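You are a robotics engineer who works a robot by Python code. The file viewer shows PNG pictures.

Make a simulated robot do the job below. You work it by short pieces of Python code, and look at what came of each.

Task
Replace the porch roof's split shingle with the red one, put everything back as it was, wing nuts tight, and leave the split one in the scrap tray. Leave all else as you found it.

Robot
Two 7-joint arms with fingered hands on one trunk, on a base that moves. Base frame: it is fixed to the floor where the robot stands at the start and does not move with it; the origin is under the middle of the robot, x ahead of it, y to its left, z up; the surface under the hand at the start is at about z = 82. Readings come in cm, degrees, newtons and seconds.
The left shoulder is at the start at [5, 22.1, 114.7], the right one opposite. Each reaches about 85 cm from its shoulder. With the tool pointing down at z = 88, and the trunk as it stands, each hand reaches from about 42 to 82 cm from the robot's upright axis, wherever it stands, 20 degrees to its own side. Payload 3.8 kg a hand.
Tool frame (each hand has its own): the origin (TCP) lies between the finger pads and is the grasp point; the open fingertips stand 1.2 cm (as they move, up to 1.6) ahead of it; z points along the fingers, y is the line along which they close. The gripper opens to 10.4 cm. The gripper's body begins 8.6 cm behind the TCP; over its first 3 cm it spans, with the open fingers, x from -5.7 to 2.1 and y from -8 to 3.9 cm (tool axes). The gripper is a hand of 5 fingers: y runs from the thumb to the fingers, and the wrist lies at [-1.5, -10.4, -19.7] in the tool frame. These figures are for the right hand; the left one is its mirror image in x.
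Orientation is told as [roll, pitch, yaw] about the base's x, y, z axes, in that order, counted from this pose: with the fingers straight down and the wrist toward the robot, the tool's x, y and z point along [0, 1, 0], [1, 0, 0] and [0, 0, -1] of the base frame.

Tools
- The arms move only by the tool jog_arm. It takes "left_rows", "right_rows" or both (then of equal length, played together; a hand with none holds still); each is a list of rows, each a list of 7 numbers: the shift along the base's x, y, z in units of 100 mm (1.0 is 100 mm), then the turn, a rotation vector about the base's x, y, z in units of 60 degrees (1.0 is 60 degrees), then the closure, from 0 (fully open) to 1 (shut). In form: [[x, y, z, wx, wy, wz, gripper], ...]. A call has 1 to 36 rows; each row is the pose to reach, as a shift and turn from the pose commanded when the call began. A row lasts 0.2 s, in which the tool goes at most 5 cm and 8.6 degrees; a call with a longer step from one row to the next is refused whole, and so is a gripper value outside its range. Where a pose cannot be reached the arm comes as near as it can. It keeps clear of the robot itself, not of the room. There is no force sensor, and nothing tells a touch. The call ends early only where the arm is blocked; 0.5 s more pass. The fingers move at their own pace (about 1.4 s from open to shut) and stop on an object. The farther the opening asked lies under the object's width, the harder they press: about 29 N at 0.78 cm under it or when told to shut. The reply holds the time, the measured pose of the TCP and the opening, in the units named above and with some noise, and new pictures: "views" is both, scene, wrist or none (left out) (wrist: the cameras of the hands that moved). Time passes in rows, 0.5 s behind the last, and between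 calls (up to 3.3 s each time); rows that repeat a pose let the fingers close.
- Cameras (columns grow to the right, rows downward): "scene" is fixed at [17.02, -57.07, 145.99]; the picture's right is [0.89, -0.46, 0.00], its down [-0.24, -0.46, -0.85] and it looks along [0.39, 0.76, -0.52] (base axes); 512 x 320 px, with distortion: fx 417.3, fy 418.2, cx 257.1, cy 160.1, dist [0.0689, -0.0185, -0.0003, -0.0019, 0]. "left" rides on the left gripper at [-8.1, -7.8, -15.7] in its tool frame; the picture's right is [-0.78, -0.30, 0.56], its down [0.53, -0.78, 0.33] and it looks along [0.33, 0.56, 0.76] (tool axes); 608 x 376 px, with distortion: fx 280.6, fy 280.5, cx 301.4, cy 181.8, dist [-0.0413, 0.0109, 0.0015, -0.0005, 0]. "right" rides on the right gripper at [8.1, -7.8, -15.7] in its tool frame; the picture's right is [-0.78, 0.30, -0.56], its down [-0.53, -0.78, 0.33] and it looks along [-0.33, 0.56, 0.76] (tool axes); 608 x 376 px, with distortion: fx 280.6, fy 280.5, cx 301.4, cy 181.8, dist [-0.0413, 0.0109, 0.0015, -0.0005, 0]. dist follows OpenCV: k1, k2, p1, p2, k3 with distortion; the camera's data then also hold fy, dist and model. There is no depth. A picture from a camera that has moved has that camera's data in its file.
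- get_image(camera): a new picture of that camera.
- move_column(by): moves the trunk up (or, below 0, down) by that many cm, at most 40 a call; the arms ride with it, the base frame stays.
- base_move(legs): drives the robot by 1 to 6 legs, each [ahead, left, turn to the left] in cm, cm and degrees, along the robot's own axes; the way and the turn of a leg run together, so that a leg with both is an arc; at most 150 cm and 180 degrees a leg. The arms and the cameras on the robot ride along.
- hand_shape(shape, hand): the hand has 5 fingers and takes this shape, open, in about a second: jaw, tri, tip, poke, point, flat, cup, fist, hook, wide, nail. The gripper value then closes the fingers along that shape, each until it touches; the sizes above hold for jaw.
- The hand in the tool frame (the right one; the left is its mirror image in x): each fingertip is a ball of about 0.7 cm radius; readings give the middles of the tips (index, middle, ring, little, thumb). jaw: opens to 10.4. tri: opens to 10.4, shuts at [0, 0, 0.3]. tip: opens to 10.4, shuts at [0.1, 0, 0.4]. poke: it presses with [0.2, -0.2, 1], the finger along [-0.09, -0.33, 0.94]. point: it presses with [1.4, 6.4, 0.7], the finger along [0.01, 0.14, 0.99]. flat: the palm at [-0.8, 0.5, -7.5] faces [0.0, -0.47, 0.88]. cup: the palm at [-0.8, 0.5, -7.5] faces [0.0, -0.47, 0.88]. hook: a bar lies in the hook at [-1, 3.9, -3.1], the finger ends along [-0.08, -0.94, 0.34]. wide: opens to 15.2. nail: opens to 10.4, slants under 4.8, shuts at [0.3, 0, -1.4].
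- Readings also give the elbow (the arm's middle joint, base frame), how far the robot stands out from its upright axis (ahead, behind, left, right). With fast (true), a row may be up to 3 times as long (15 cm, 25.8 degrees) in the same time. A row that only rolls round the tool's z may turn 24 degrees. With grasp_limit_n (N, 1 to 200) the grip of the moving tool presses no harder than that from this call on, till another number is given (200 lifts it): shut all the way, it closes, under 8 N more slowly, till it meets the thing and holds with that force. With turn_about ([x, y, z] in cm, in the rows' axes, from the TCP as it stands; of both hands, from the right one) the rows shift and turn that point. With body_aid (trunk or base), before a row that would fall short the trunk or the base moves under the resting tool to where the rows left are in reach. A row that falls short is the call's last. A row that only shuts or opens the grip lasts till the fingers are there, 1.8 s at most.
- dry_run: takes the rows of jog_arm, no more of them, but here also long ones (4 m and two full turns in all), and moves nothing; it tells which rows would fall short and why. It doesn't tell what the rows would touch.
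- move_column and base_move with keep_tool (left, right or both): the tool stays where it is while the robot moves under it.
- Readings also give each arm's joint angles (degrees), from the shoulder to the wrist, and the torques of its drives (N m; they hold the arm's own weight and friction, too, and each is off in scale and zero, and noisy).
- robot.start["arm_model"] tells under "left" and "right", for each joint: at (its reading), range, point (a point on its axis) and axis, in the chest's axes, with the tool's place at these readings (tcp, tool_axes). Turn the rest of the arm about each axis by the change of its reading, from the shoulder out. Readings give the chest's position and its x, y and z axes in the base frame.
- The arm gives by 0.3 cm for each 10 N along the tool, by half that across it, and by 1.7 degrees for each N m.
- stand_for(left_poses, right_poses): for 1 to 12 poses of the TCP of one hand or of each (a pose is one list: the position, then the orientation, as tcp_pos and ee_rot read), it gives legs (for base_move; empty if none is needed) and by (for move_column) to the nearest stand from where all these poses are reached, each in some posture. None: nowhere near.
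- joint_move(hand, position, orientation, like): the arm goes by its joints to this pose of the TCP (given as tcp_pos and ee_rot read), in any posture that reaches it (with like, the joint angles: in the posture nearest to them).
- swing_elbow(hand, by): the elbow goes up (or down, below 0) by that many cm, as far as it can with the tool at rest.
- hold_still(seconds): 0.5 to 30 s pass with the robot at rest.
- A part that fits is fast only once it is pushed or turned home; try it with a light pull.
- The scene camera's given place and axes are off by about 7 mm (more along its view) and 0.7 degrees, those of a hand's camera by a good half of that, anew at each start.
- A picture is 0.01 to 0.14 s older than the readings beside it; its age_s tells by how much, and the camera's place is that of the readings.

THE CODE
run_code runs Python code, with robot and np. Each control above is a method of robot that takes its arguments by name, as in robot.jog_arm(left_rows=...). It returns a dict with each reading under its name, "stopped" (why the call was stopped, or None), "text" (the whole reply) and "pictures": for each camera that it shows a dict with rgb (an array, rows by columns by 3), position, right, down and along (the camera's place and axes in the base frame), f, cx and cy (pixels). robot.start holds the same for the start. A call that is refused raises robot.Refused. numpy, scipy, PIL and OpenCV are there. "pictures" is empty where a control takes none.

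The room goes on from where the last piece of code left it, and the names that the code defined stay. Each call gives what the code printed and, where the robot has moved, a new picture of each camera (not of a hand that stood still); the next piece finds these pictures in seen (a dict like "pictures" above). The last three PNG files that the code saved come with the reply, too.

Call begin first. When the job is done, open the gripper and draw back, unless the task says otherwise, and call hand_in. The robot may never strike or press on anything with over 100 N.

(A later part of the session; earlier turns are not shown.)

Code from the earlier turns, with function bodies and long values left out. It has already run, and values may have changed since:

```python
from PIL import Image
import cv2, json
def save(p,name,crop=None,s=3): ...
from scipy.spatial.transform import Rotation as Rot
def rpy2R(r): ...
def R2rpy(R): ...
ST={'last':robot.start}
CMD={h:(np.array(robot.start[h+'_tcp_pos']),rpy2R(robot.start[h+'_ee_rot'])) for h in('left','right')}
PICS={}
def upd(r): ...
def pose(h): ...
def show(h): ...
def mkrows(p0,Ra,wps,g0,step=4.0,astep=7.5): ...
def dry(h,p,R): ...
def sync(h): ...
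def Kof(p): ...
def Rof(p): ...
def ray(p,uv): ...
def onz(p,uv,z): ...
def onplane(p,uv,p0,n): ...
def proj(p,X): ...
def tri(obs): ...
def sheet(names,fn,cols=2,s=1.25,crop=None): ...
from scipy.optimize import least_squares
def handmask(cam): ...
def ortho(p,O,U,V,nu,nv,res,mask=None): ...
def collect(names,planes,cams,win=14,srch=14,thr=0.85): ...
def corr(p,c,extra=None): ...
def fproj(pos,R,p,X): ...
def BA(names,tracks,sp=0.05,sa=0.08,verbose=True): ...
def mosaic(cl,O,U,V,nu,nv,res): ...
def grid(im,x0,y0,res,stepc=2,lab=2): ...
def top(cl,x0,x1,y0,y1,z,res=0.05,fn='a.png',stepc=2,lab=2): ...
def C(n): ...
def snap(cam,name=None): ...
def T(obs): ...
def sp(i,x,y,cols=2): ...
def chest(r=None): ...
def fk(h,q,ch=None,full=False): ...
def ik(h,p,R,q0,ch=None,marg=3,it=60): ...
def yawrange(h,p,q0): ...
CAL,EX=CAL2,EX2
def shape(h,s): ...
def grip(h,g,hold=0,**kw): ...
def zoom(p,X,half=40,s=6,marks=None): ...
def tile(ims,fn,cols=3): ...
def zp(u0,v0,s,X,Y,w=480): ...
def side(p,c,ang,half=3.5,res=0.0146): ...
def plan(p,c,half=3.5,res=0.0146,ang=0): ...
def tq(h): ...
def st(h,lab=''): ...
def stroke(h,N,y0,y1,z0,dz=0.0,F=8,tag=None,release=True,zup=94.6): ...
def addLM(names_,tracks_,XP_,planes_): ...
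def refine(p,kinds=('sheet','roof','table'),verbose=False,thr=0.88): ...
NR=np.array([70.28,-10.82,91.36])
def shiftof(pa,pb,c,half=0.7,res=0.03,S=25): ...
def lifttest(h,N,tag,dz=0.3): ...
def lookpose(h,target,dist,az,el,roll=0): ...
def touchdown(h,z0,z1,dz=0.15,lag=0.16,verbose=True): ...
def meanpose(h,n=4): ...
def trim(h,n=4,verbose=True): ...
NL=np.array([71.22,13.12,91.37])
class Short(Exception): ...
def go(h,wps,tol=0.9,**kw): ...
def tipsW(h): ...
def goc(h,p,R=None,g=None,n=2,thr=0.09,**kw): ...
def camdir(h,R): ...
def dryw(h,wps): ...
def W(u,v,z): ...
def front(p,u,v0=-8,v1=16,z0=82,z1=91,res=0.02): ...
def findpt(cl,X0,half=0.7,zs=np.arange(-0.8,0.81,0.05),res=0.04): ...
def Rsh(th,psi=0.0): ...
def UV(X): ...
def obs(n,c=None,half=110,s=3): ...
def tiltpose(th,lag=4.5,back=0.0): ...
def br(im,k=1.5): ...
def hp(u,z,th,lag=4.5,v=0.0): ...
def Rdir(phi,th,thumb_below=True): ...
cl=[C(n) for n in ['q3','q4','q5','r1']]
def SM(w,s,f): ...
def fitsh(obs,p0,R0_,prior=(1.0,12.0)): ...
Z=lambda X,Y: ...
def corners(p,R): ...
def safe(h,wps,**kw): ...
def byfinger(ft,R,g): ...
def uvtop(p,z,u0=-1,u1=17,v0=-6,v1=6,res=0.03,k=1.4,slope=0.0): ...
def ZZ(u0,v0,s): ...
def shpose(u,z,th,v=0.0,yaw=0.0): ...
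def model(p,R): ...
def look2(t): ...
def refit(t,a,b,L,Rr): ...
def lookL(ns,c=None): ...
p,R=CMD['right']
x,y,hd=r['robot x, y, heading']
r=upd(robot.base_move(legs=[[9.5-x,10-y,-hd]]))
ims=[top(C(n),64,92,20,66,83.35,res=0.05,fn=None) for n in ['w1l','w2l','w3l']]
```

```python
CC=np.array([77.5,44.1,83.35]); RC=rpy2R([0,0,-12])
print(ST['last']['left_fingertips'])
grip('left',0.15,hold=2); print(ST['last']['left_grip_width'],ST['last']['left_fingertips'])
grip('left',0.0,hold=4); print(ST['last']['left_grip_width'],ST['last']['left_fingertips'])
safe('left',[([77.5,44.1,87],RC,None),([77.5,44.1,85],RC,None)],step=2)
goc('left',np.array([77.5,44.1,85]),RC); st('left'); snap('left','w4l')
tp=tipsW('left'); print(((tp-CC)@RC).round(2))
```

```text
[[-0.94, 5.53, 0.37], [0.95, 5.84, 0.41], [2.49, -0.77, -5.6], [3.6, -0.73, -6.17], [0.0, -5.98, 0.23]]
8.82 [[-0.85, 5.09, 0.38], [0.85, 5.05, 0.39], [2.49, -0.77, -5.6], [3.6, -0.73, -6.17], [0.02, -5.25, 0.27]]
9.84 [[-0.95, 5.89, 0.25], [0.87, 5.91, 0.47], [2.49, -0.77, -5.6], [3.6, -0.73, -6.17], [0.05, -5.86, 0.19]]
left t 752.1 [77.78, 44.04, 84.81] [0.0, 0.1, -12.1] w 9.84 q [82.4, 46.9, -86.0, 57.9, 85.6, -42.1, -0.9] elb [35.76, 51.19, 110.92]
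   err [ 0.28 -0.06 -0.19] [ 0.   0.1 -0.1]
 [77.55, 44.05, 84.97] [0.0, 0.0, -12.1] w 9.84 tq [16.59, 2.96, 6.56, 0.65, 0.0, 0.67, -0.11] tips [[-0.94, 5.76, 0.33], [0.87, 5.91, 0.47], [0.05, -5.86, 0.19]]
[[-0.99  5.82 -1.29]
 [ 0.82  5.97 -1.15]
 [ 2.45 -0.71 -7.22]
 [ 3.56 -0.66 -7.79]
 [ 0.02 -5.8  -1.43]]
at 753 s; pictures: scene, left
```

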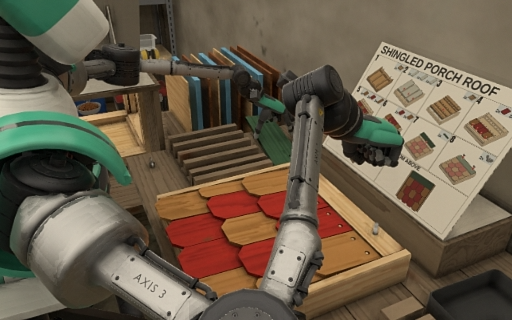

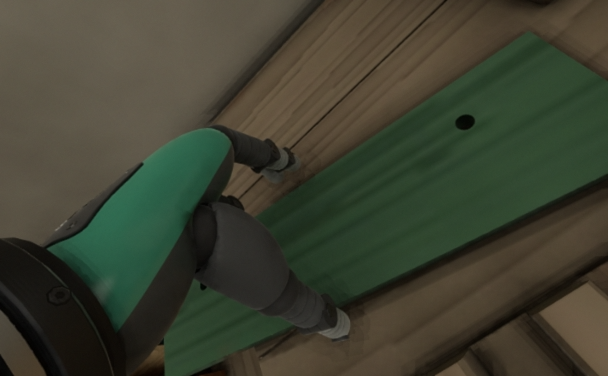

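```python
RG=RC@np.eye(3); RG=Rot.from_euler('z',-12,degrees=True).as_matrix()@rpy2R([0,-0.6,0])
p=CMD['left'][0].copy(); print(p)
go('left',([p[0],p[1],84.0],RG,None),quiet=True); st('left')
z=touchdown('left',83.75,83.0,dz=0.12)
print(z); st('left'); snap('left','w5l'); print(tipsW('left').round(2))
```

```text
[77.5 44.1 85. ]
 [77.65, 44.11, 84.08] [-0.3, -0.3, -12.0] w 9.84 tq [16.4, 2.5, 6.22, 0.8, 0.0, 0.67, -0.08] tips [[-0.94, 5.76, 0.33], [0.87, 5.91, 0.47], [0.05, -5.86, 0.19]]
83.75 0.0 [16.21  2.5   6.06  1.02  0.06  0.73 -0.08]
83.63 -0.14 [16.28  2.52  6.11  0.93 -0.08  0.85 -0.07]
83.51 -0.02 [15.99  2.45  6.8   0.88  0.09  0.74 -0.13]
83.39 -0.03 [16.94  2.44  6.18  1.18 -0.04  0.84 -0.1 ]
83.27 -0.04 [17.04  2.7   6.32  1.08 -0.04  0.65 -0.1 ]
83.15 0.1 [16.15  2.34  6.22  0.68  0.05  0.79 -0.12]
83.03 0.07 [16.15  3.45  5.86  1.41 -0.17  0.77 -0.02]
None
 [77.59, 44.09, 83.1] [-0.2, -0.3, -12.0] w 9.84 tq [16.15, 3.45, 5.86, 1.41, -0.17, 0.77, -0.02] tips [[-0.94, 5.76, 0.33], [0.87, 5.91, 0.47], [0.05, -5.86, 0.19]]
[[83.03 41.97 82.8 ]
 [83.55 43.71 82.66]
 [77.33 46.71 88.69]
 [77.6  47.79 89.25]
 [71.87 45.36 82.88]]
at 757 s; pictures: scene, left
```

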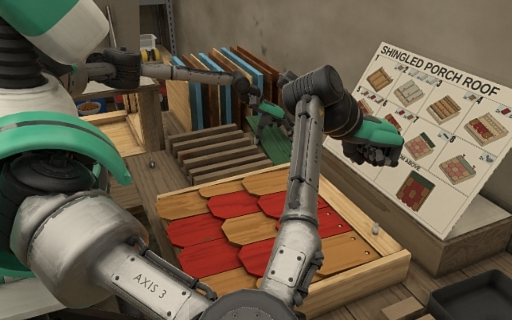

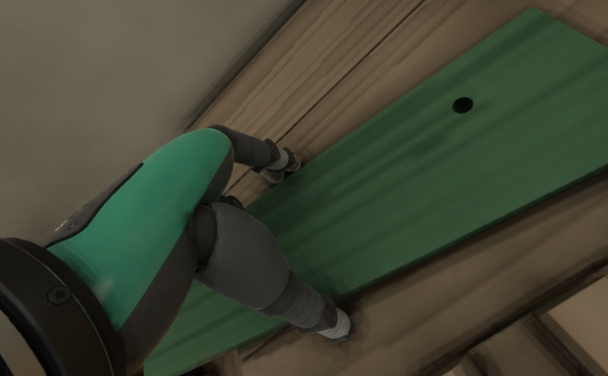

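```python
z=touchdown('left',82.92,82.6,dz=0.1)
print(z); st('left'); snap('left','w6l'); print(tipsW('left').round(2))
from scipy.ndimage import map_coordinates, gaussian_filter
CW,CL,HO,HR=4.62,18.12,1.63,0.575
def cappts():
    P=[];N=[];K=[]
    for v in np.arange(-17.5,17.6,0.7):
        P+= [[CW,v,0],[-CW,v,0]]; N+=[[1,0,0],[-1,0,0]];K+=['far','near']
    for u in np.arange(-4,4.1,0.5):
        P+= [[u,CL,0],[u,-CL,0]]; N+=[[0,1,0],[0,-1,0]];K+=['end','end']
    for s in(-12,12):
        for a in np.arange(0,360,22.5):
            d=np.array([np.cos(np.radians(a)),np.sin(np.radians(a)),0]);P.append(np.array([HO,s,0])+HR*d);N.append(-d);K.append('hole')
    return np.array(P,float),np.array(N,float),np.array(K)
def fitcap(q,c0,R0,iters=4,rng=5,fn=None,verbose=True,prior=None):
    rgb=q['rgb'].astype(float); g=gaussian_filter(rgb[...,1]-0.5*(rgb[...,0]+rgb[...,2])*0.9-0.3*(rgb[...,0]-rgb[...,2]),0.6)
    P,N,K=cappts(); c=np.array(c0,float);R=R0.copy()
    for it in range(iters):
        X=c+P@R.T; ok=(X-q['position'])@q['along']>3
        uv=proj(q,X); n=proj(q,X+0.05*N@R.T)-uv; 
        T_=np.cross(N,[0,0,1.]); t=proj(q,X+0.05*T_@R.T)-uv; t/=np.linalg.norm(t,axis=1)[:,None]
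        n=n-(n*t).sum(1)[:,None]*t; n/=np.linalg.norm(n,axis=1)[:,None]
        ok&=(uv[:,0]>8)&(uv[:,0]<600)&(uv[:,1]>8)&(uv[:,1]<368)
        rr=rng if it<iters-2 else 2.5
        s=np.arange(-rr,rr+0.01,0.25); idx=[];tg=[]
        for i in np.where(ok)[0]:
            pp=uv[i]+s[:,None]*n[i]; v=map_coordinates(g,[pp[:,1],pp[:,0]],order=1)
            d=-np.gradient(v); j=d.argmax()
            if j in(0,len(s)-1) or v[max(0,j-8)]<12 or v[max(0,j-8)]-v[min(len(s)-1,j+8)]<8: continue
            w=np.clip(d-0.5*d[j],0,None); w[np.abs(np.arange(len(s))-j)>5]=0
            idx.append(i);tg.append(uv[i]+(w@s/w.sum())*n[i])
        idx=np.array(idx);tg=np.array(tg)
        def f(e):
            RR=Rot.from_rotvec(np.radians(e[3:])).as_matrix()@R
            r=((proj(q,c+e[:3]+P[idx]@RR.T)-tg)*n[idx]).sum(1)
            return np.r_[r/0.3,e[:3]/2,e[3:]/3]
        e=least_squares(f,np.zeros(6),loss='cauchy').x; res=f(e)[:-6]*0.3
        c=c+e[:3];R=Rot.from_rotvec(np.radians(e[3:])).as_matrix()@R
    if verbose: print('cap',c.round(2),Rot.from_matrix(R).as_euler('xyz',degrees=True).round(2),'n',len(idx),'res',np.median(np.abs(res)).round(2))
    if fn:
        im=cv2.resize(q['rgb'],None,fx=2,fy=2,interpolation=cv2.INTER_CUBIC)
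        for u in proj(q,c+P[idx]@R.T): cv2.circle(im,(int(round(2*u[0]+.5)),int(round(2*u[1]+.5))),1,(255,255,0),-1)
        Image.fromarray(im).save(fn)
    return c,R
Rz=lambda a: Rot.from_euler('z',a,degrees=True).as_matrix()
for n in['w2l','w3l','w4l','w5l','w6l']: fitcap(C(n),CC,Rz(-12),fn='a.png')
```

```text
82.92 0.15 [15.22  2.64  5.55  0.83 -0.07  0.57 -0.13]
82.82 0.23 [ 1.393e+01  3.130e+00  4.850e+00  1.320e+00 -1.200e-01  3.300e-01
 -1.000e-02]
82.82000000000001
 [77.64, 44.09, 83.05] [-0.1, -0.8, -12.0] w 9.83 tq [13.93, 3.13, 4.85, 1.32, -0.12, 0.33, -0.01] tips [[-0.94, 5.76, 0.33], [0.87, 5.91, 0.47], [0.05, -5.86, 0.19]]
[[83.08 41.97 82.8 ]
 [83.61 43.71 82.66]
 [77.33 46.71 88.63]
 [77.59 47.79 89.2 ]
 [71.92 45.36 82.78]]
cap [77.44 44.08 83.57] [  0.29   0.48 -11.96] n 137 res 0.11
cap [77.49 44.03 83.38] [  0.34  -0.54 -11.88] n 123 res 0.1
cap [77.44 44.03 83.44] [  0.14   0.23 -11.99] n 100 res 0.11
cap [77.45 43.81 83.32] [  0.26  -0.9  -12.01] n 94 res 0.16
cap [77.48 43.87 83.16] [  0.17  -1.12 -11.93] n 94 res 0.13
at 758 s; pictures: scene, a.png
```

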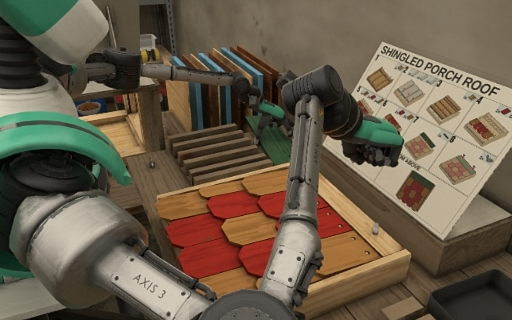

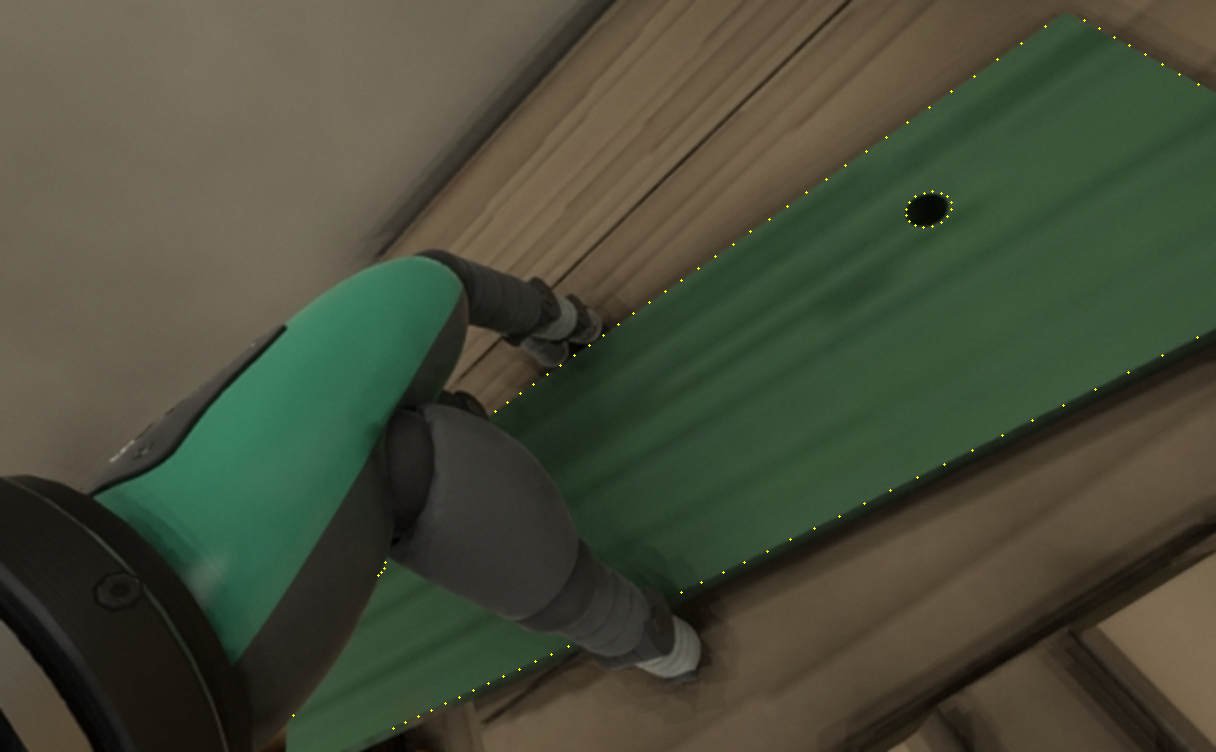

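```python
np.set_printoptions(suppress=True)
go('left',([77.42,44.1,83.0],RG,None),quiet=True)
grip('left',0.35,hold=4,grasp_limit_n=8); st('left','shut'); snap('left','w7l')
def inhand(name,guess=None,verbose=True):
    raw=PICS[name]; q=corr(raw,CAL[raw['cam']]); p,R=pose('left')
    if guess is None: c0,R0=CC,Rz(-12)
    else: c0,R0=p+R@guess[0],R@guess[1]
    c,Rr=fitcap(q,c0,R0,verbose=False)
    g=(R.T@(c-p),R.T@Rr)
    e=Rot.from_matrix(rpy2R([0,0,0])@g[1]).as_euler('xyz',degrees=True)
    if verbose: print(name,'t',ST['last']['time'],'in hand',g[0].round(2),e.round(2),'world',c.round(2),Rot.from_matrix(Rr).as_euler('xyz',degrees=True).round(2),'w',ST['last']['left_grip_width'],'holepx',proj(q,c+Rr@[HO,-12,0])[0].round(1))
    return g
G=inhand('w7l'); G0=G
go('left',([77.42,44.1,83.8],None,None),step=0.4,quiet=True); st('left','lift'); snap('left','w8l'); G=inhand('w8l',G)
for i in range(4):
    upd(robot.hold_still(seconds=3)); snap('left',f'w9l{i}'); G=inhand(f'w9l{i}',G)
st('left')
```

```text
shut [77.46, 44.08, 83.08] [0.3, -0.7, -12.0] w 8.54 tq [14.8, 3.2, 5.2, 0.93, -0.08, 0.44, -0.05] tips [[-0.9, 5.31, 0.42], [0.79, 5.19, 0.41], [-0.05, -5.06, 0.31]]
w7l t 759.6 in hand [-0.04  0.04 -0.4 ] [-0.34  1.02 -0.41] world [77.48 44.03 83.48] [ -0.04   0.32 -12.41] w 8.54 holepx [460.6 102.6]
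lift [77.47, 44.21, 83.63] [0.1, -0.3, -12.0] w 8.59 tq [17.93, 2.8, 7.12, 1.49, -0.01, 0.82, -0.04] tips [[-0.9, 5.31, 0.42], [0.79, 5.19, 0.41], [-0.05, -5.06, 0.31]]
w8l t 760.7 in hand [-0.09  0.14 -0.44] [-1.64  1.4  -0.62] world [77.59 44.09 84.07] [ -1.54   1.1  -12.62] w 8.59 holepx [459.4 100.1]
w9l0 t 763.7 in hand [-0.12  0.14 -0.44] [-1.24  1.27 -0.56] world [77.58 44.04 84.08] [ -1.14   0.97 -12.56] w 8.59 holepx [460.  100.5]
w9l1 t 766.7 in hand [-0.12  0.12 -0.4 ] [-0.16  1.3  -0.28] world [77.56 44.04 84.04] [ -0.06   1.   -12.28] w 8.73 holepx [460.1 102.6]
w9l2 t 769.7 in hand [-0.11  0.14 -0.43] [-1.19  1.25 -0.62] world [77.58 44.04 84.07] [ -1.09   0.96 -12.62] w 8.55 holepx [460.1 100.8]
w9l3 t 772.7 in hand [-0.11  0.14 -0.43] [-1.19  1.2  -0.63] world [77.58 44.04 84.07] [ -1.09   0.91 -12.63] w 8.55 holepx [460.1 100.8]
 [77.47, 44.18, 83.64] [0.1, -0.3, -12.0] w 8.55 tq [17.83, 2.69, 6.85, 1.11, 0.03, 0.93, -0.05] tips [[-0.9, 5.31, 0.42], [0.8, 5.24, 0.4], [-0.05, -5.06, 0.31]]
at 773 s; pictures: scene, left
```

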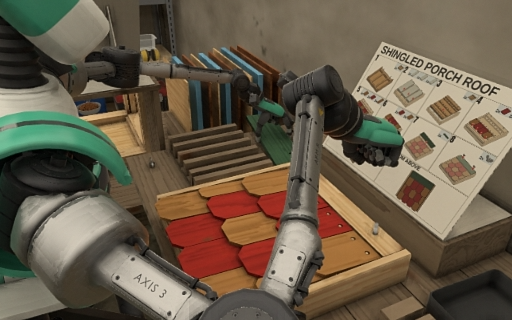

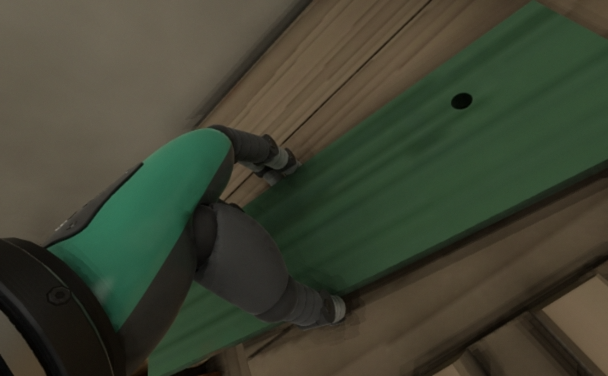

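```python
for n in ['c2','c3','l1','l2','l3','m0','n0']:
    try:
        q=refine(n,kinds=('sheet',),verbose=True); fitcap(q,[69.12,1.25,90.3],Rz(-2.3))
    except Exception as e: print(n,e)
for az,el,d in [(-130,35,34),(-120,30,34),(-140,25,34),(-110,40,34),(-150,20,36)]:
    p,R=lookpose('right',NR,d,az,el,0); print(az,el,p.round(1),np.round(R2rpy(R),1),(p+R@[8.1,-7.8,-15.7]).round(1),dryw('right',[(p,R,None)])[:120])
```

```text
c2 n 16 corr [ 0.    0.    0.06  0.02 -0.04  0.  ] res 0.10977935438089759
cap [68.97  1.25 90.22] [ 0.17 -0.78 -2.24] n 75 res 0.12
c3 n 17 corr [ 0.04 -0.06  0.03  0.01 -0.03 -0.05] res 0.10226070548924326
cap [68.94  1.29 90.3 ] [ 0.04 -2.05 -2.29] n 81 res 0.11
few landmarks 2
cap [69.07  1.16 90.27] [ 0.17 -0.05 -2.09] n 80 res 0.06
l2 n 39 corr [ 0.    0.07 -0.03  0.07  0.05  0.04] res 0.08972669751543094
cap [69.2   1.22 90.06] [ 0.11 -0.48 -2.31] n 122 res 0.07
l3 n 57 corr [-0.08  0.05  0.03  0.05 -0.01  0.03] res 0.04316806610630408
cap [69.15  1.37 90.2 ] [-0.08 -0.25 -2.41] n 91 res 0.09
m0 n 20 corr [-0.03 -0.04  0.09  0.01 -0.04 -0.02] res 0.08067144828372363
cap [69.07  1.19 90.3 ] [-0.2   0.23 -2.44] n 80 res 0.08
n0 n 19 corr [ 0.01  0.06  0.03  0.   -0.03  0.05] res 0.07086179840096918
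cap [69.07  1.29 90.33] [ 0.35 -0.19 -2.13] n 81 res 0.1
-130 35 [ 66.2 -27.9  98.1] [ 27.7 -24.8  16.3] [ 52.4 -32.2 110.9] every row is in reach
-120 30 [ 69.  -28.8  96.7] [ 30.9 -28.9  24.9] [ 55.6 -36.3 108.4] every row is in reach
-140 25 [ 62.6 -27.6  95.3] [ 34.3 -33.    3.1] [ 46.7 -30.6 105.7] every row is in reach
-110 40 [ 72.6 -27.7  99.4] [ 24.8 -20.6  37.5] [ 61.4 -35.3 113.2] every row is in reach
-150 20 [ 58.  -27.1  94.5] [ 38.1 -36.9  -9. ] [ 41.  -27.7 103.7] every row is in reach
at 773 s; pictures: scene
```

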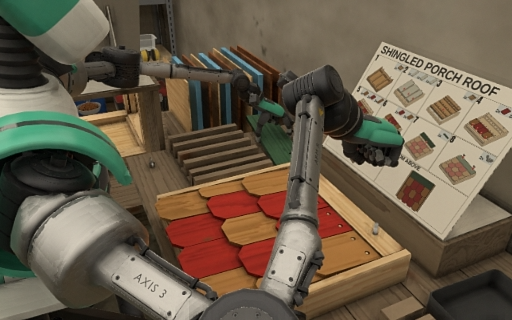

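```python
pO2,RO2=lookpose('right',NR,34,-140,27,0)
safe('right',[([60,-28,106],None,None),(pO2+[0,0,6],RO2,None),(pO2,RO2,None)])
snap('right','w10r'); snap('left','w10l'); G=inhand('w10l',G)
p=CMD['left'][0].copy()
go('left',[(p+[0,0,0.7],None,None),(p+[0,-2,0.7],None,None),(p+[0,2,0.7],None,None),(p+[0,-1,0.7],None,None),(p+[0,0,0.7],None,None)],step=2,quiet=True)
snap('left','w11l'); G=inhand('w11l',G); st('left')
```

```text
right t 776.6 [63.03, -27.5, 95.52] [32.6, -31.2, 4.1] w 0.0 q [8.9, 34.7, 25.3, 98.5, 88.0, -60.2, -22.9] elb [17.48, -29.94, 93.16]
   err [ 0.3  -0.01 -0.32] [-0.3  0.1  0. ]
w10l t 776.6 in hand [-0.1   0.13 -0.43] [-0.8   1.25 -0.33] world [77.57 44.06 84.08] [ -0.69   0.95 -12.33] w 8.53 holepx [459.4 101.3]
w11l t 778.5 in hand [ 0.02  0.04 -0.43] [-0.39  1.39 -0.42] world [77.61 44.06 84.86] [ -0.29   1.09 -12.42] w 8.42 holepx [459.8 102.2]
 [77.57, 44.05, 84.43] [0.1, -0.3, -12.0] w 8.42 tq [17.55, 3.25, 7.23, 1.3, 0.09, 1.02, -0.08] tips [[-0.81, 5.19, 0.41], [0.93, 5.18, 0.29], [-0.05, -5.06, 0.31]]
at 779 s; pictures: scene, right, left
```

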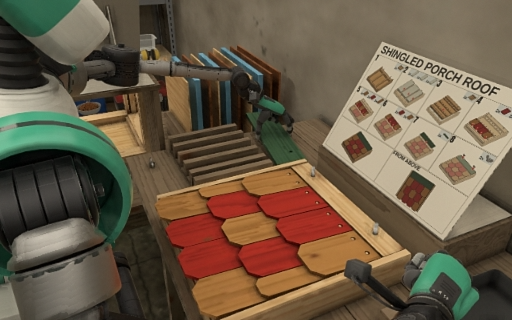

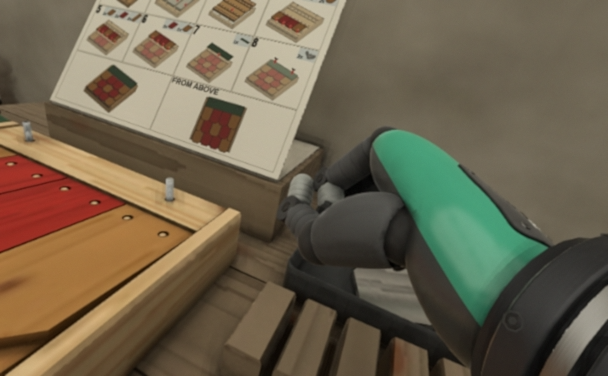

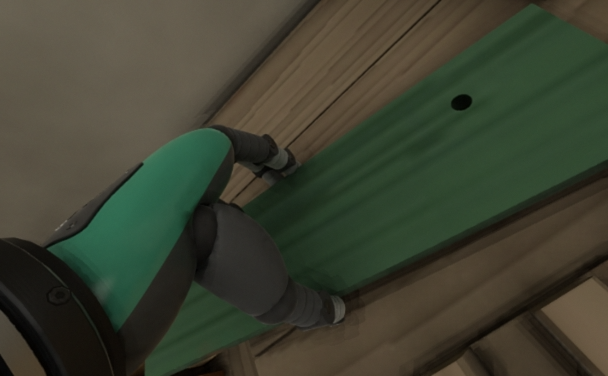

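```python
RG2=Rz(-2.0)@rpy2R([0,-1.2,0])
wps=[([77.42,44.1,90],None,None),([72,44.1,93.3],RG2,None),([69.0,38,93.3],None,None),([69.0,1.25,93.3],None,None)]
print(dryw('left',wps))
go('left',wps[:3],step=1.5,astep=3,quiet=True)
snap('left','w12l'); G=inhand('w12l',G)
assert G[0][2]<-0.25
go('left',wps[3:],step=2.2,quiet=True)
snap('left','w13l'); snap('right','w13r'); G=inhand('w13l',G); st('left')
p,R=pose('left')
cl=fitcap(refine('w13l',kinds=('sheet',),verbose=True),p+R@G[0],R@G[1],fn='a.png')
cr=fitcap(refine('w13r',kinds=('sheet',),verbose=True),cl[0],cl[1],fn='b.png')
```

```text
every row is in reach
w12l t 781.7 in hand [-0.17  0.24 -0.06] [ 0.64 -0.94 -0.78] world [69.36 37.78 93.28] [ 0.85 -2.24 -2.98] w 8.74 holepx [462.9 105.4]
Traceback (most recent call last):
  File "code123", line 7, in <module>
    assert G[0][2]<-0.25
           ^^^^^^^^^^^^^
AssertionError
at 782 s; pictures: scene, left
```

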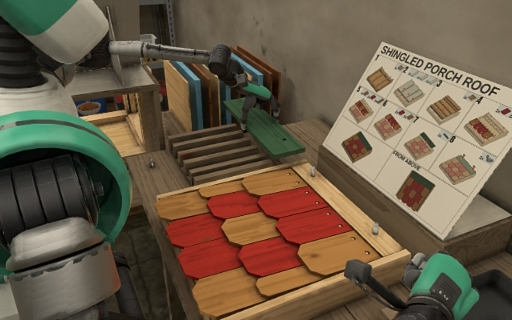

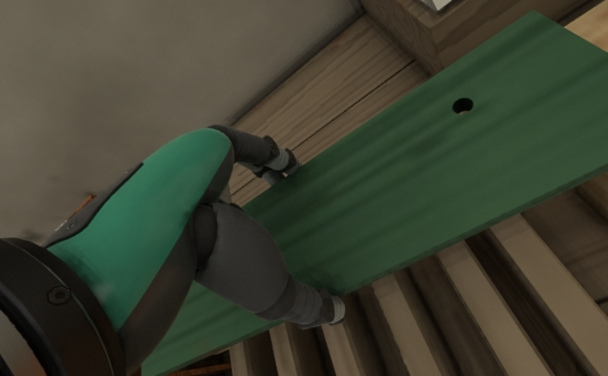

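```python
def crop(n,u,v,hw=45,hh=35,s=5):
    im=PICS[n]['rgb'][v-hh:v+hh,u-hw:u+hw].astype(float); im=np.clip(im*1.9,0,255).astype(np.uint8)
    im=cv2.resize(im,None,fx=s,fy=s,interpolation=cv2.INTER_CUBIC)
    for k in range(0,2*hw*s,50): cv2.line(im,(k,0),(k,2*hh*s),(255,255,0),1)
    for k in range(0,2*hh*s,50): cv2.line(im,(0,k),(2*hw*s,k),(255,255,0),1)
    cv2.putText(im,n,(3,18),0,0.6,(255,255,255),2); return im
tile([crop(n,u,v) for n in ['w7l','w11l','w12l'] for u,v in[(345,298),(290,168),(465,100)]],'a.png',cols=3)
print(ST['last']['left_fingertips'])
```

```text
[[-0.8, 5.13, 0.37], [0.93, 5.18, 0.29], [2.54, -0.39, -6.69], [3.7, -0.52, -7.15], [-0.05, -5.06, 0.31]]
at 782 s; pictures: a.png
```

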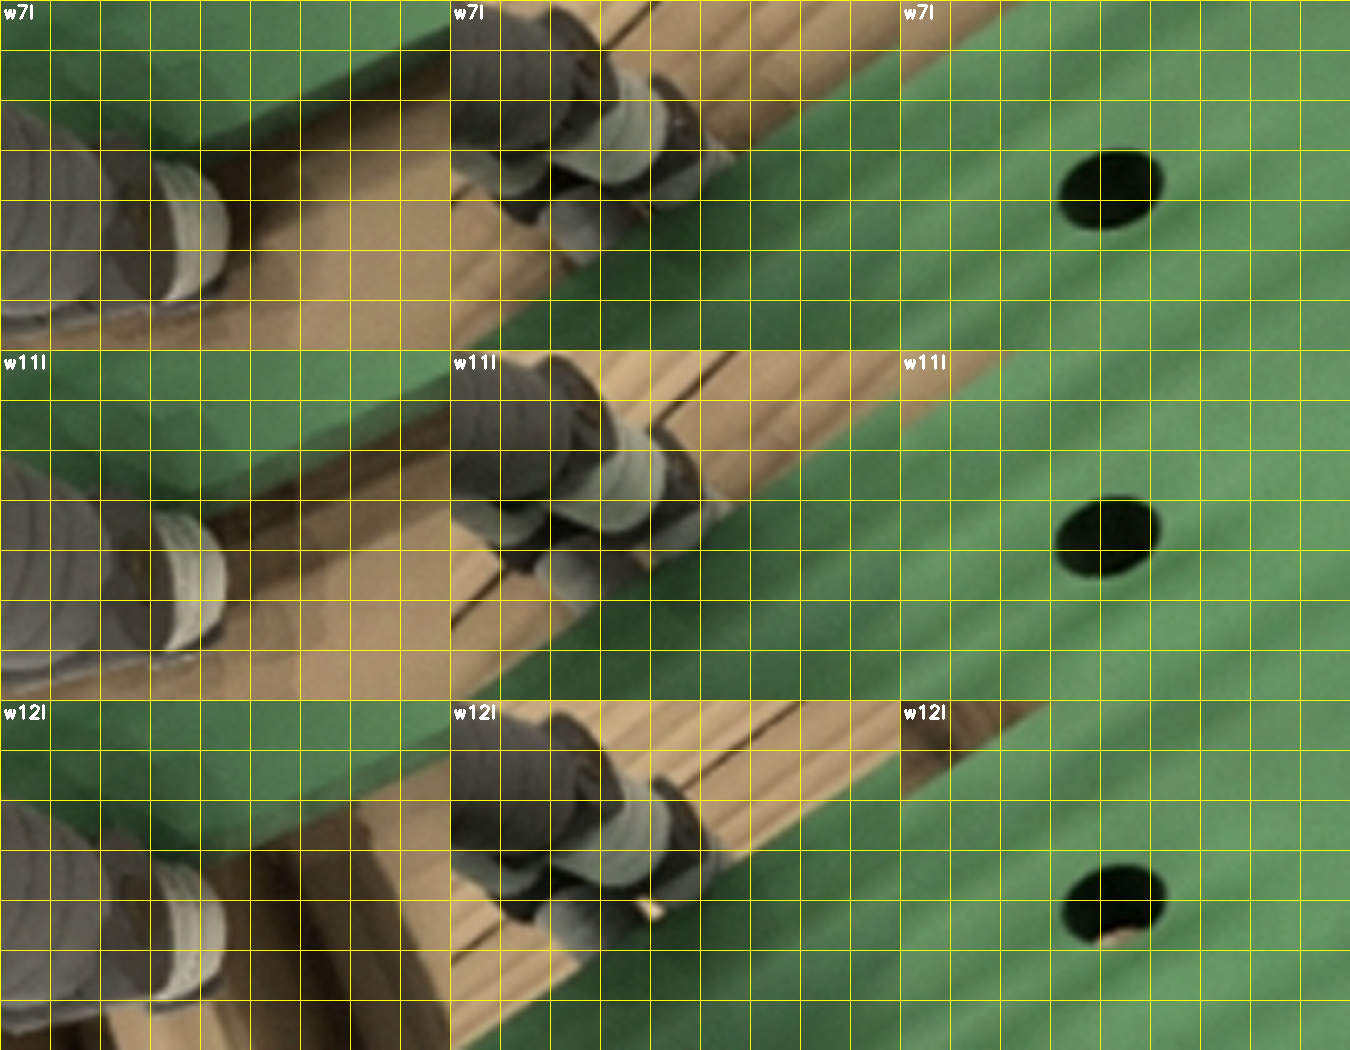

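```python
go('left',wps[3:],step=2.0,quiet=True)
snap('left','w13l'); snap('right','w13r'); st('left')
CT=1.2
def cappts(q=None):
    P=[];N=[];K=[]
    for v in np.arange(-17.5,17.6,0.7):
        P+= [[CW,v,0],[-CW,v,-CT]]; N+=[[1,0,0],[-1,0,0]];K+=['far','near']
    for u in np.arange(-4,4.1,0.5):
        P+= [[u,CL,0],[u,-CL,-CT if ENDVIS else 0]]; N+=[[0,1,0],[0,-1,0]];K+=['end','end']
    for s in(-12,12):
        for a in np.arange(0,360,22.5):
            d=np.array([np.cos(np.radians(a)),np.sin(np.radians(a)),0]);P.append(np.array([HO,s,0])+HR*d);N.append(-d);K.append('hole')
    return np.array(P,float),np.array(N,float),np.array(K)
ENDVIS=False
G=inhand('w13l',G)
p,R=pose('left')
cl=fitcap(refine('w13l',kinds=('sheet',),verbose=True),p+R@G[0],R@G[1],fn='a.png')
ENDVIS=True
cr=fitcap(refine('w13r',kinds=('sheet',),verbose=True),cl[0],cl[1],fn='b.png'); ENDVIS=False
```

```text
[69.08, 1.26, 93.37] [0.2, -1.2, -2.2] w 8.57 tq [17.77, 0.99, 7.33, 0.84, -0.96, 0.33, -0.02] tips [[-0.8, 5.13, 0.37], [0.78, 5.24, 0.23], [0.14, -4.96, 0.32]]
w13l t 786.0 in hand [-0.25  0.45  0.04] [ 0.24  1.11 -1.57] world [69.52  0.99 93.33] [ 0.47 -0.08 -3.77] w 8.57 holepx [461.3 106.6]
w13l n 33 corr [-0.02  0.05  0.08  0.08 -0.1   0.04] res 0.11940385223692829
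cap [69.53  1.07 93.43] [ 0.55 -0.26 -3.73] n 67 res 0.12
w13r n 92 corr [-0.   -0.01 -0.05  0.14  0.01  0.05] res 0.07880898193762675
cap [68.54  0.68 94.11] [ 1.51  0.06 -2.41] n 67 res 0.13
at 786 s; pictures: scene, left, a.png, b.png
```

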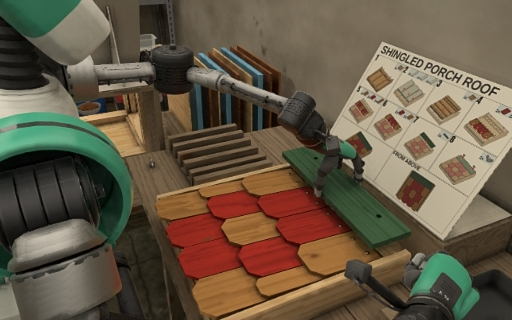

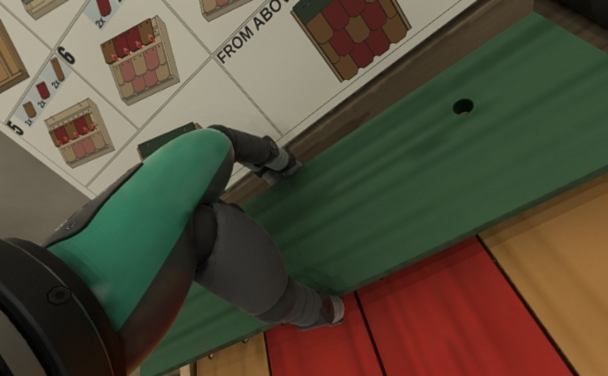

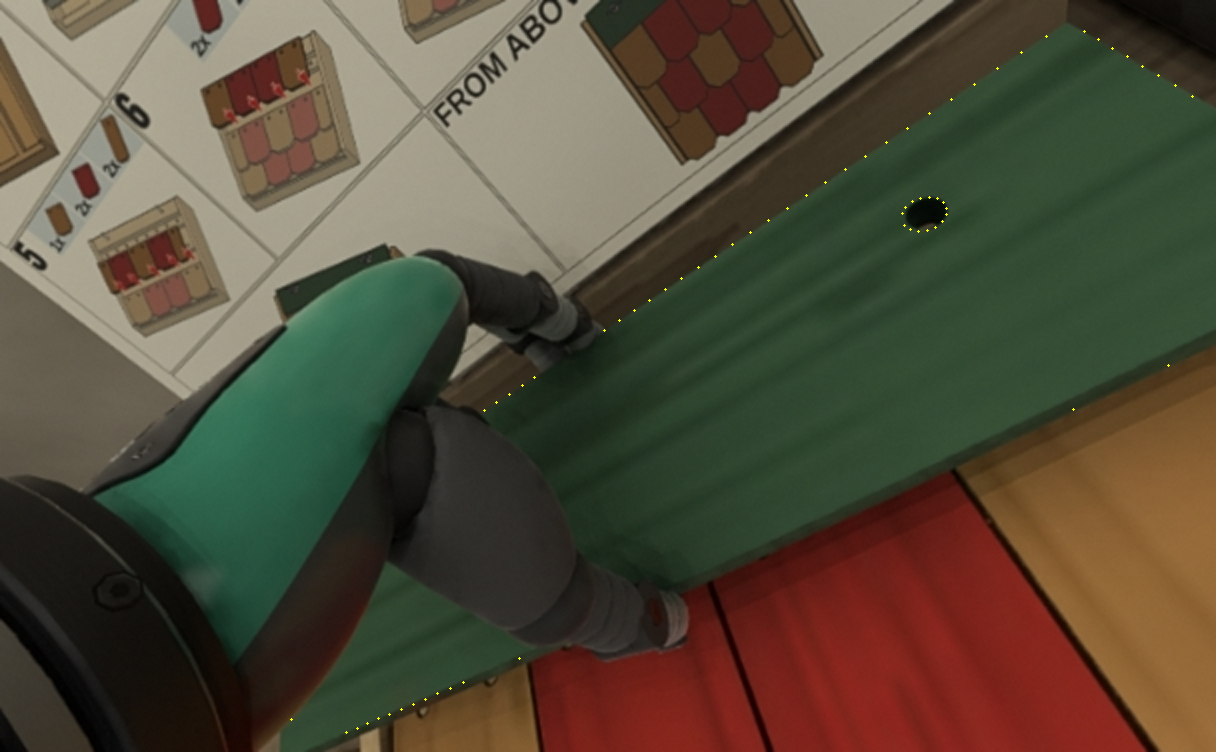

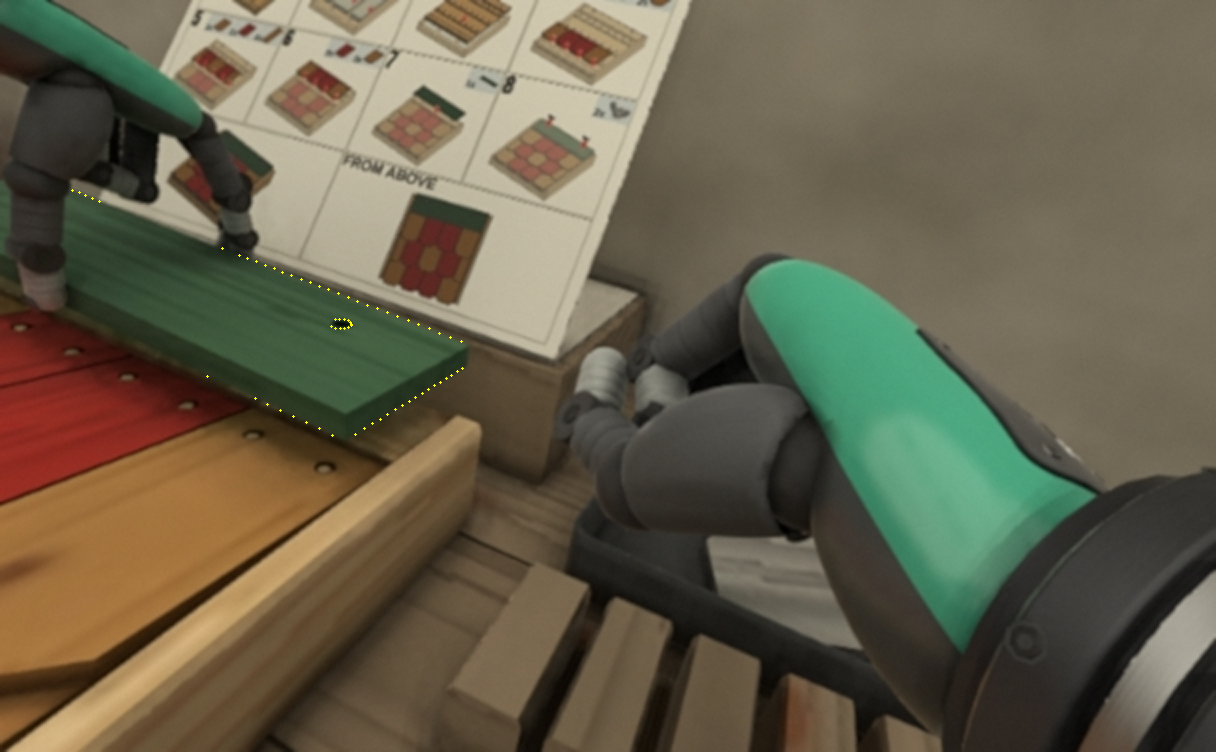

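```python
def model(cam,CW,CT):
    P=[];N=[];K=[]
    for v in np.arange(-17.5,17.6,0.6):
        P+= [[CW,v,0],[-CW,v,-CT],[-CW,v,0]]; N+=[[1,0,0],[-1,0,0],[-1,0,0]];K+=['far','nearb','neart']
    for u in np.arange(-4,4.1,0.5):
        P+= [[u,CL,0],[u,-CL,-CT if cam=='right' else 0]]; N+=[[0,1,0],[0,-1,0]];K+=['end','end']
    for s in(-12,12):
        for a in np.arange(0,360,22.5):
            d=np.array([np.cos(np.radians(a)),np.sin(np.radians(a)),0]);P.append(np.array([HO,s,0])+HR*d);N.append(-d);K.append('hole')
    return np.array(P,float),np.array(N,float),np.array(K)
def fit2(qs,c0,R0,fn=None,free=False,iters=5,rng=4,verbose=True):
    c=np.array(c0,float);R=R0.copy();cw,ct=CW,CT
    for it in range(iters):
        obs=[]
        for q in qs:
            lin=(q['rgb']/255.)**2.2*1000
            g=gaussian_filter(lin[...,1]-lin[...,0],0.5); gl=gaussian_filter(lin[...,1],0.5)
            P,N,K=model(q['cam'],cw,ct); X=c+P@R.T; ok=(X-q['position'])@q['along']>3
            uv=proj(q,X); n=proj(q,X+0.05*N@R.T)-uv
            t=proj(q,X+0.05*np.cross(N,[0,0,1.])@R.T)-uv; t/=np.linalg.norm(t,axis=1)[:,None]
            n=n-(n*t).sum(1)[:,None]*t; n/=np.linalg.norm(n,axis=1)[:,None]
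            ok&=(uv[:,0]>6)&(uv[:,0]<602)&(uv[:,1]>6)&(uv[:,1]<370)
            rr=rng if it<iters-2 else 2.5; s=np.arange(-rr,rr+0.01,0.25); idx=[];tg=[]
            for i in np.where(ok)[0]:
                pp=uv[i]+s[:,None]*n[i]; v=map_coordinates(g,[pp[:,1],pp[:,0]],order=1)
                if K[i]=='neart':
                    if v.min()<2: continue
                    v=map_coordinates(gl,[pp[:,1],pp[:,0]],order=1)
                d=-np.gradient(v); j=d.argmax(); a,b=v[max(0,j-8)],v[min(len(s)-1,j+8)]
                if j in(0,len(s)-1) or a<5 or a-b<5: continue
                if K[i]!='neart' and b>0.35*a: continue
                w=np.clip(d-0.4*d[j],0,None); w[np.abs(np.arange(len(s))-j)>5]=0
                idx.append(i);tg.append(uv[i]+(w@s/w.sum())*n[i])
            obs.append((q,np.array(idx),np.array(tg),n[idx]))
        def f(e):
            RR=Rot.from_rotvec(np.radians(e[3:6])).as_matrix()@R; out=[]
            for q,idx,tg,n in obs:
                P,_,_=model(q['cam'],cw+e[6],ct+e[7]); out.append(((proj(q,c+e[:3]+P[idx]@RR.T)-tg)*n).sum(1)/0.3)
            return np.r_[np.concatenate(out),e[:3]/2,e[3:6]/3,e[6:]/(0.2 if free else 0.001)]
        e=least_squares(f,np.zeros(8),loss='cauchy').x; res=f(e)[:-8]*0.3
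        c=c+e[:3];R=Rot.from_rotvec(np.radians(e[3:6])).as_matrix()@R;cw+=e[6];ct+=e[7]
    if verbose:
        print('cap',c.round(2),Rot.from_matrix(R).as_euler('xyz',degrees=True).round(2),'n',[len(o[1]) for o in obs],'res',np.median(np.abs(res)).round(2),'cw,ct',round(cw,2),round(ct,2))
        print('  bottom of holes minus studs',(c+R@[HO,-12,-ct]-NR).round(2),(c+R@[HO,12,-ct]-NL).round(2))
    if fn:
        ims=[]
        for q,idx,tg,n in obs:
            im=cv2.resize(q['rgb'],None,fx=2,fy=2,interpolation=cv2.INTER_CUBIC);P,_,_=model(q['cam'],cw,ct)
            for u in proj(q,c+P[idx]@R.T): cv2.circle(im,(int(round(2*u[0]+.5)),int(round(2*u[1]+.5))),1,(255,255,0),-1)
            ims.append(im)
        tile(ims,fn,cols=1)
    return c,R
ql,qr=C('w13l'),C('w13r')
c1,R1=fit2([ql,qr],[69.1,1.25,93.7],Rz(-2.4),fn='a.png',free=True,rng=5)
fit2([ql,qr],c1,R1);fit2([ql],c1,R1)
fit2([C('c2')],[69.08,1.25,90.3],Rz(-2.3))
fit2([C(n) for n in['l2','l3','m0','c2']],[69.08,1.25,90.3],Rz(-2.3),free=True)
```

```text
cap [69.29  1.07 93.77] [ 1.52 -0.32 -2.99] n [105, 135] res 0.16 cw,ct 4.58 1.36
  bottom of holes minus studs [ 0.02 -0.14  0.73] [ 0.33 -0.12  1.36]
cap [69.31  1.01 93.75] [ 1.67  0.02 -2.92] n [100, 136] res 0.28 cw,ct 4.62 1.2
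  bottom of holes minus studs [ 0.05 -0.19  0.83] [ 0.33 -0.17  1.52]
cap [69.34  1.04 93.66] [ 1.34  0.07 -3.04] n [104] res 0.12 cw,ct 4.62 1.2
  bottom of holes minus studs [ 0.05 -0.18  0.82] [ 0.38 -0.16  1.37]
cap [69.23  1.11 90.08] [ 0.2   1.71 -2.26] n [100] res 0.1 cw,ct 4.62 1.2
  bottom of holes minus studs [ 0.06 -0.12 -2.57] [ 0.07 -0.08 -2.5 ]
cap [69.13  1.2  90.21] [ 0.28 -0.86 -2.29] n [131, 82, 95, 96] res 0.16 cw,ct 4.55 1.22
  bottom of holes minus studs [ 0.01 -0.03 -2.4 ] [ 0.03  0.01 -2.3 ]
at 786 s; pictures: a.png
```

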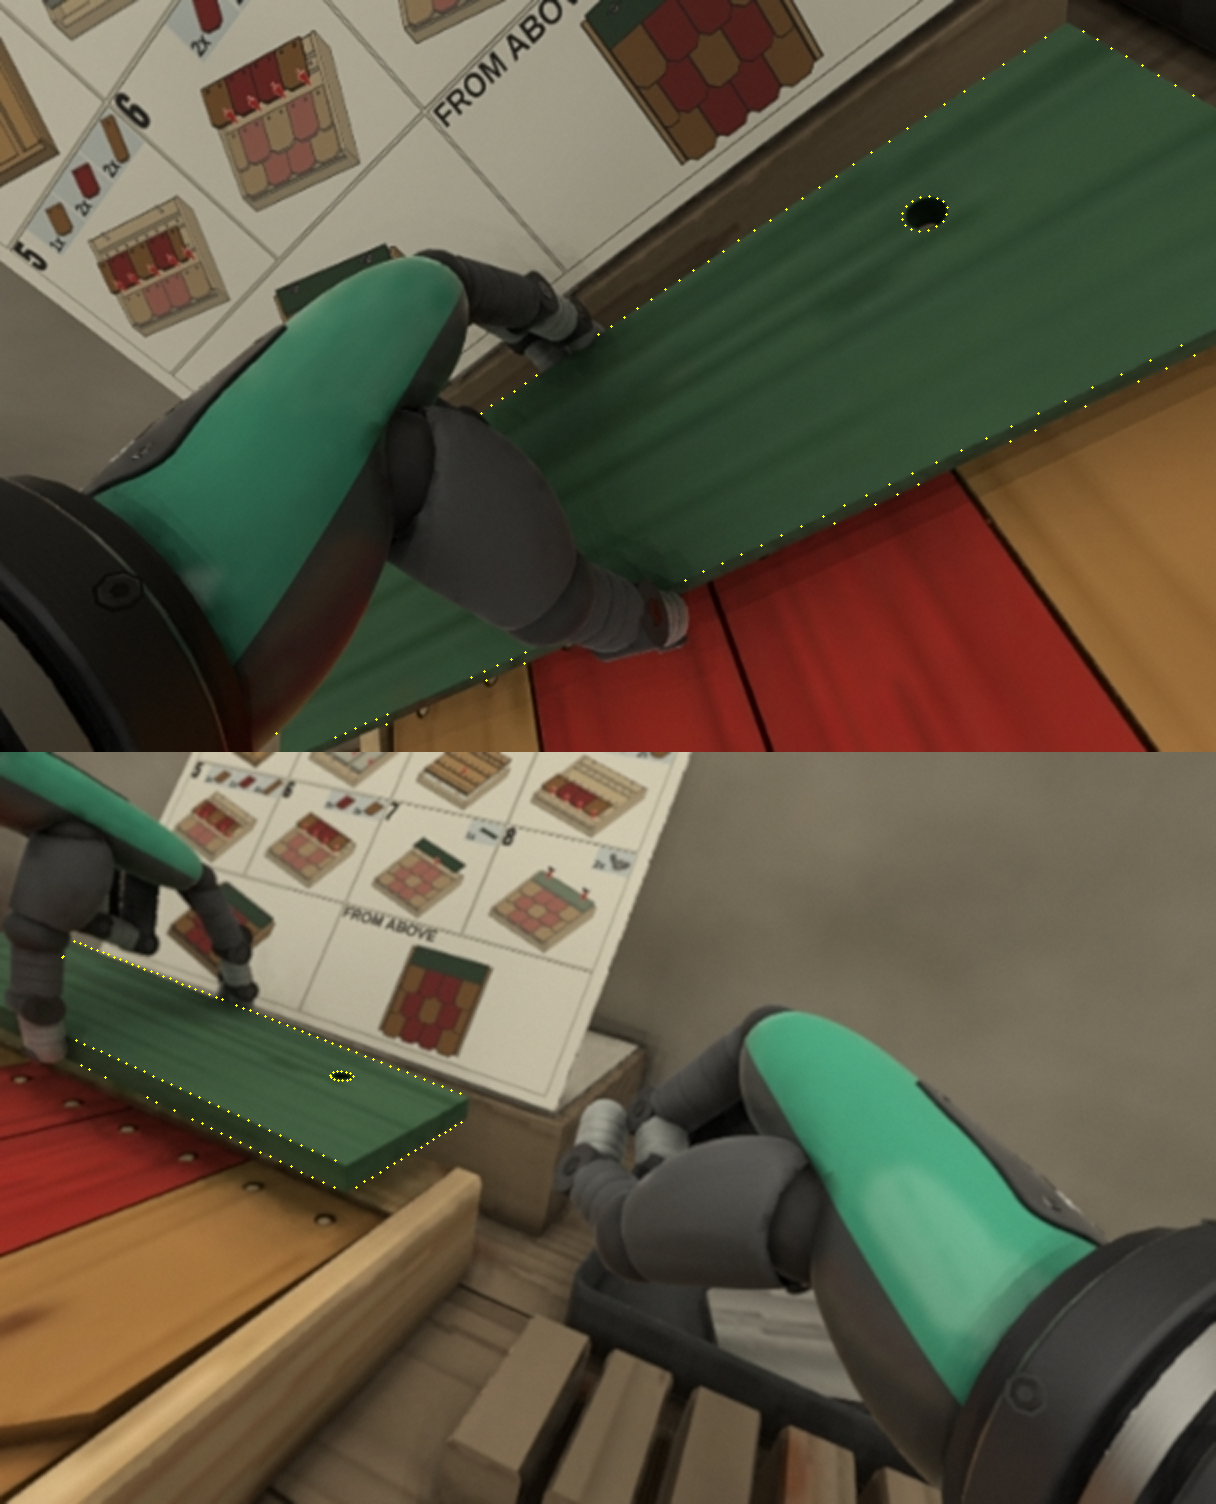

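```python
CW,CT=4.57,1.36
def capmove(c,R,ct,Rt,**kw):
    p,Rh=CMD['left']; dR=Rt@R.T
    return go('left',(np.array(ct)+dR@(p-c),dR@Rh,None),quiet=True,**kw)
def capsee(tag,c,R,fn=None):
    snap('left',tag+'l');snap('right',tag+'r')
    return fit2([refine(tag+'l',kinds=('sheet',)),refine(tag+'r',kinds=('sheet',))],c,R,fn=fn)
Rt=Rz(-2.28)@Rot.from_euler('x',0.3,degrees=True).as_matrix()
capmove(c1,R1,[69.12,1.21,93.15],Rt,hold=1)
c1,R1=capsee('w14',[69.12,1.21,93.15],Rt); st('left')
```

```text
cap [69.04  1.17 93.13] [ 0.34  0.45 -1.68] n [119, 139] res 0.15 cw,ct 4.59 1.36
  bottom of holes minus studs [ 0.03 -0.05  0.32] [-0.2   0.    0.46]
 [68.9, 1.28, 92.73] [-1.0, -0.6, -1.3] w 8.51 tq [17.87, 1.09, 7.54, 1.14, -1.05, 0.24, 0.0] tips [[-0.8, 5.13, 0.37], [0.78, 5.24, 0.23], [-0.07, -5.17, 0.24]]
at 787 s; pictures: scene, left
```

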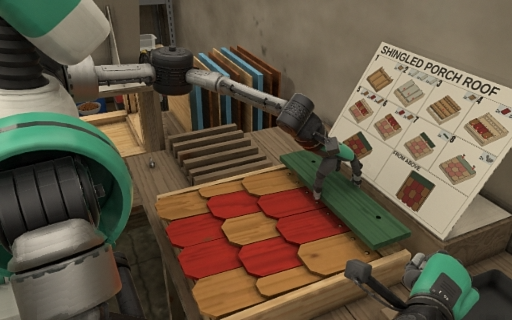

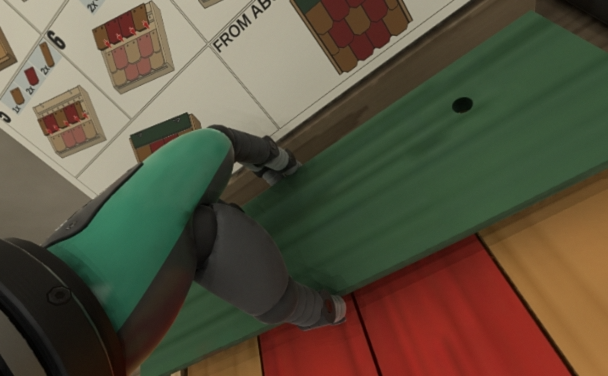

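```python
Rt=Rz(-2.15)@Rot.from_euler('x',0.3,degrees=True).as_matrix()
capmove(c1,R1,[69.11,1.21,93.0],Rt,hold=0)
c1,R1=capsee('w15',[69.12,1.21,93.0],Rt); st('left')
e=[(c1+R1@[HO,-12,-CT]-NR)[:2],(c1+R1@[HO,12,-CT]-NL)[:2]]
if max(np.linalg.norm(e[0]),np.linalg.norm(e[1]))<0.2:
    go('left',(CMD['left'][0]+[0,0,-0.8],None,None),step=0.3,quiet=True)
    c1,R1=capsee('w16',c1+[0,0,-0.8],R1,fn='a.png'); st('left')
```

```text
cap [69.13  1.22 92.98] [ 0.04  0.11 -1.76] n [114, 142] res 0.14 cw,ct 4.6 1.36
  bottom of holes minus studs [0.11 0.   0.25] [-0.09  0.05  0.26]
 [69.02, 1.47, 92.65] [-1.2, -1.0, -1.4] w 8.47 tq [18.42, 0.49, 7.49, 1.47, -1.05, 0.41, 0.0] tips [[-0.8, 5.13, 0.37], [0.78, 5.24, 0.23], [0.03, -5.07, 0.33]]
cap [69.16  1.26 92.17] [ 0.12  0.05 -1.8 ] n [114, 139] res 0.15 cw,ct 4.59 1.36
  bottom of holes minus studs [ 0.13  0.03 -0.58] [-0.06  0.08 -0.54]
 [68.96, 1.51, 91.8] [-1.1, -1.0, -1.4] w 8.47 tq [18.0, -0.33, 7.33, 0.71, -0.96, 0.33, -0.06] tips [[-0.8, 5.13, 0.37], [0.78, 5.24, 0.23], [0.03, -5.07, 0.33]]
at 788 s; pictures: scene, left, a.png
```

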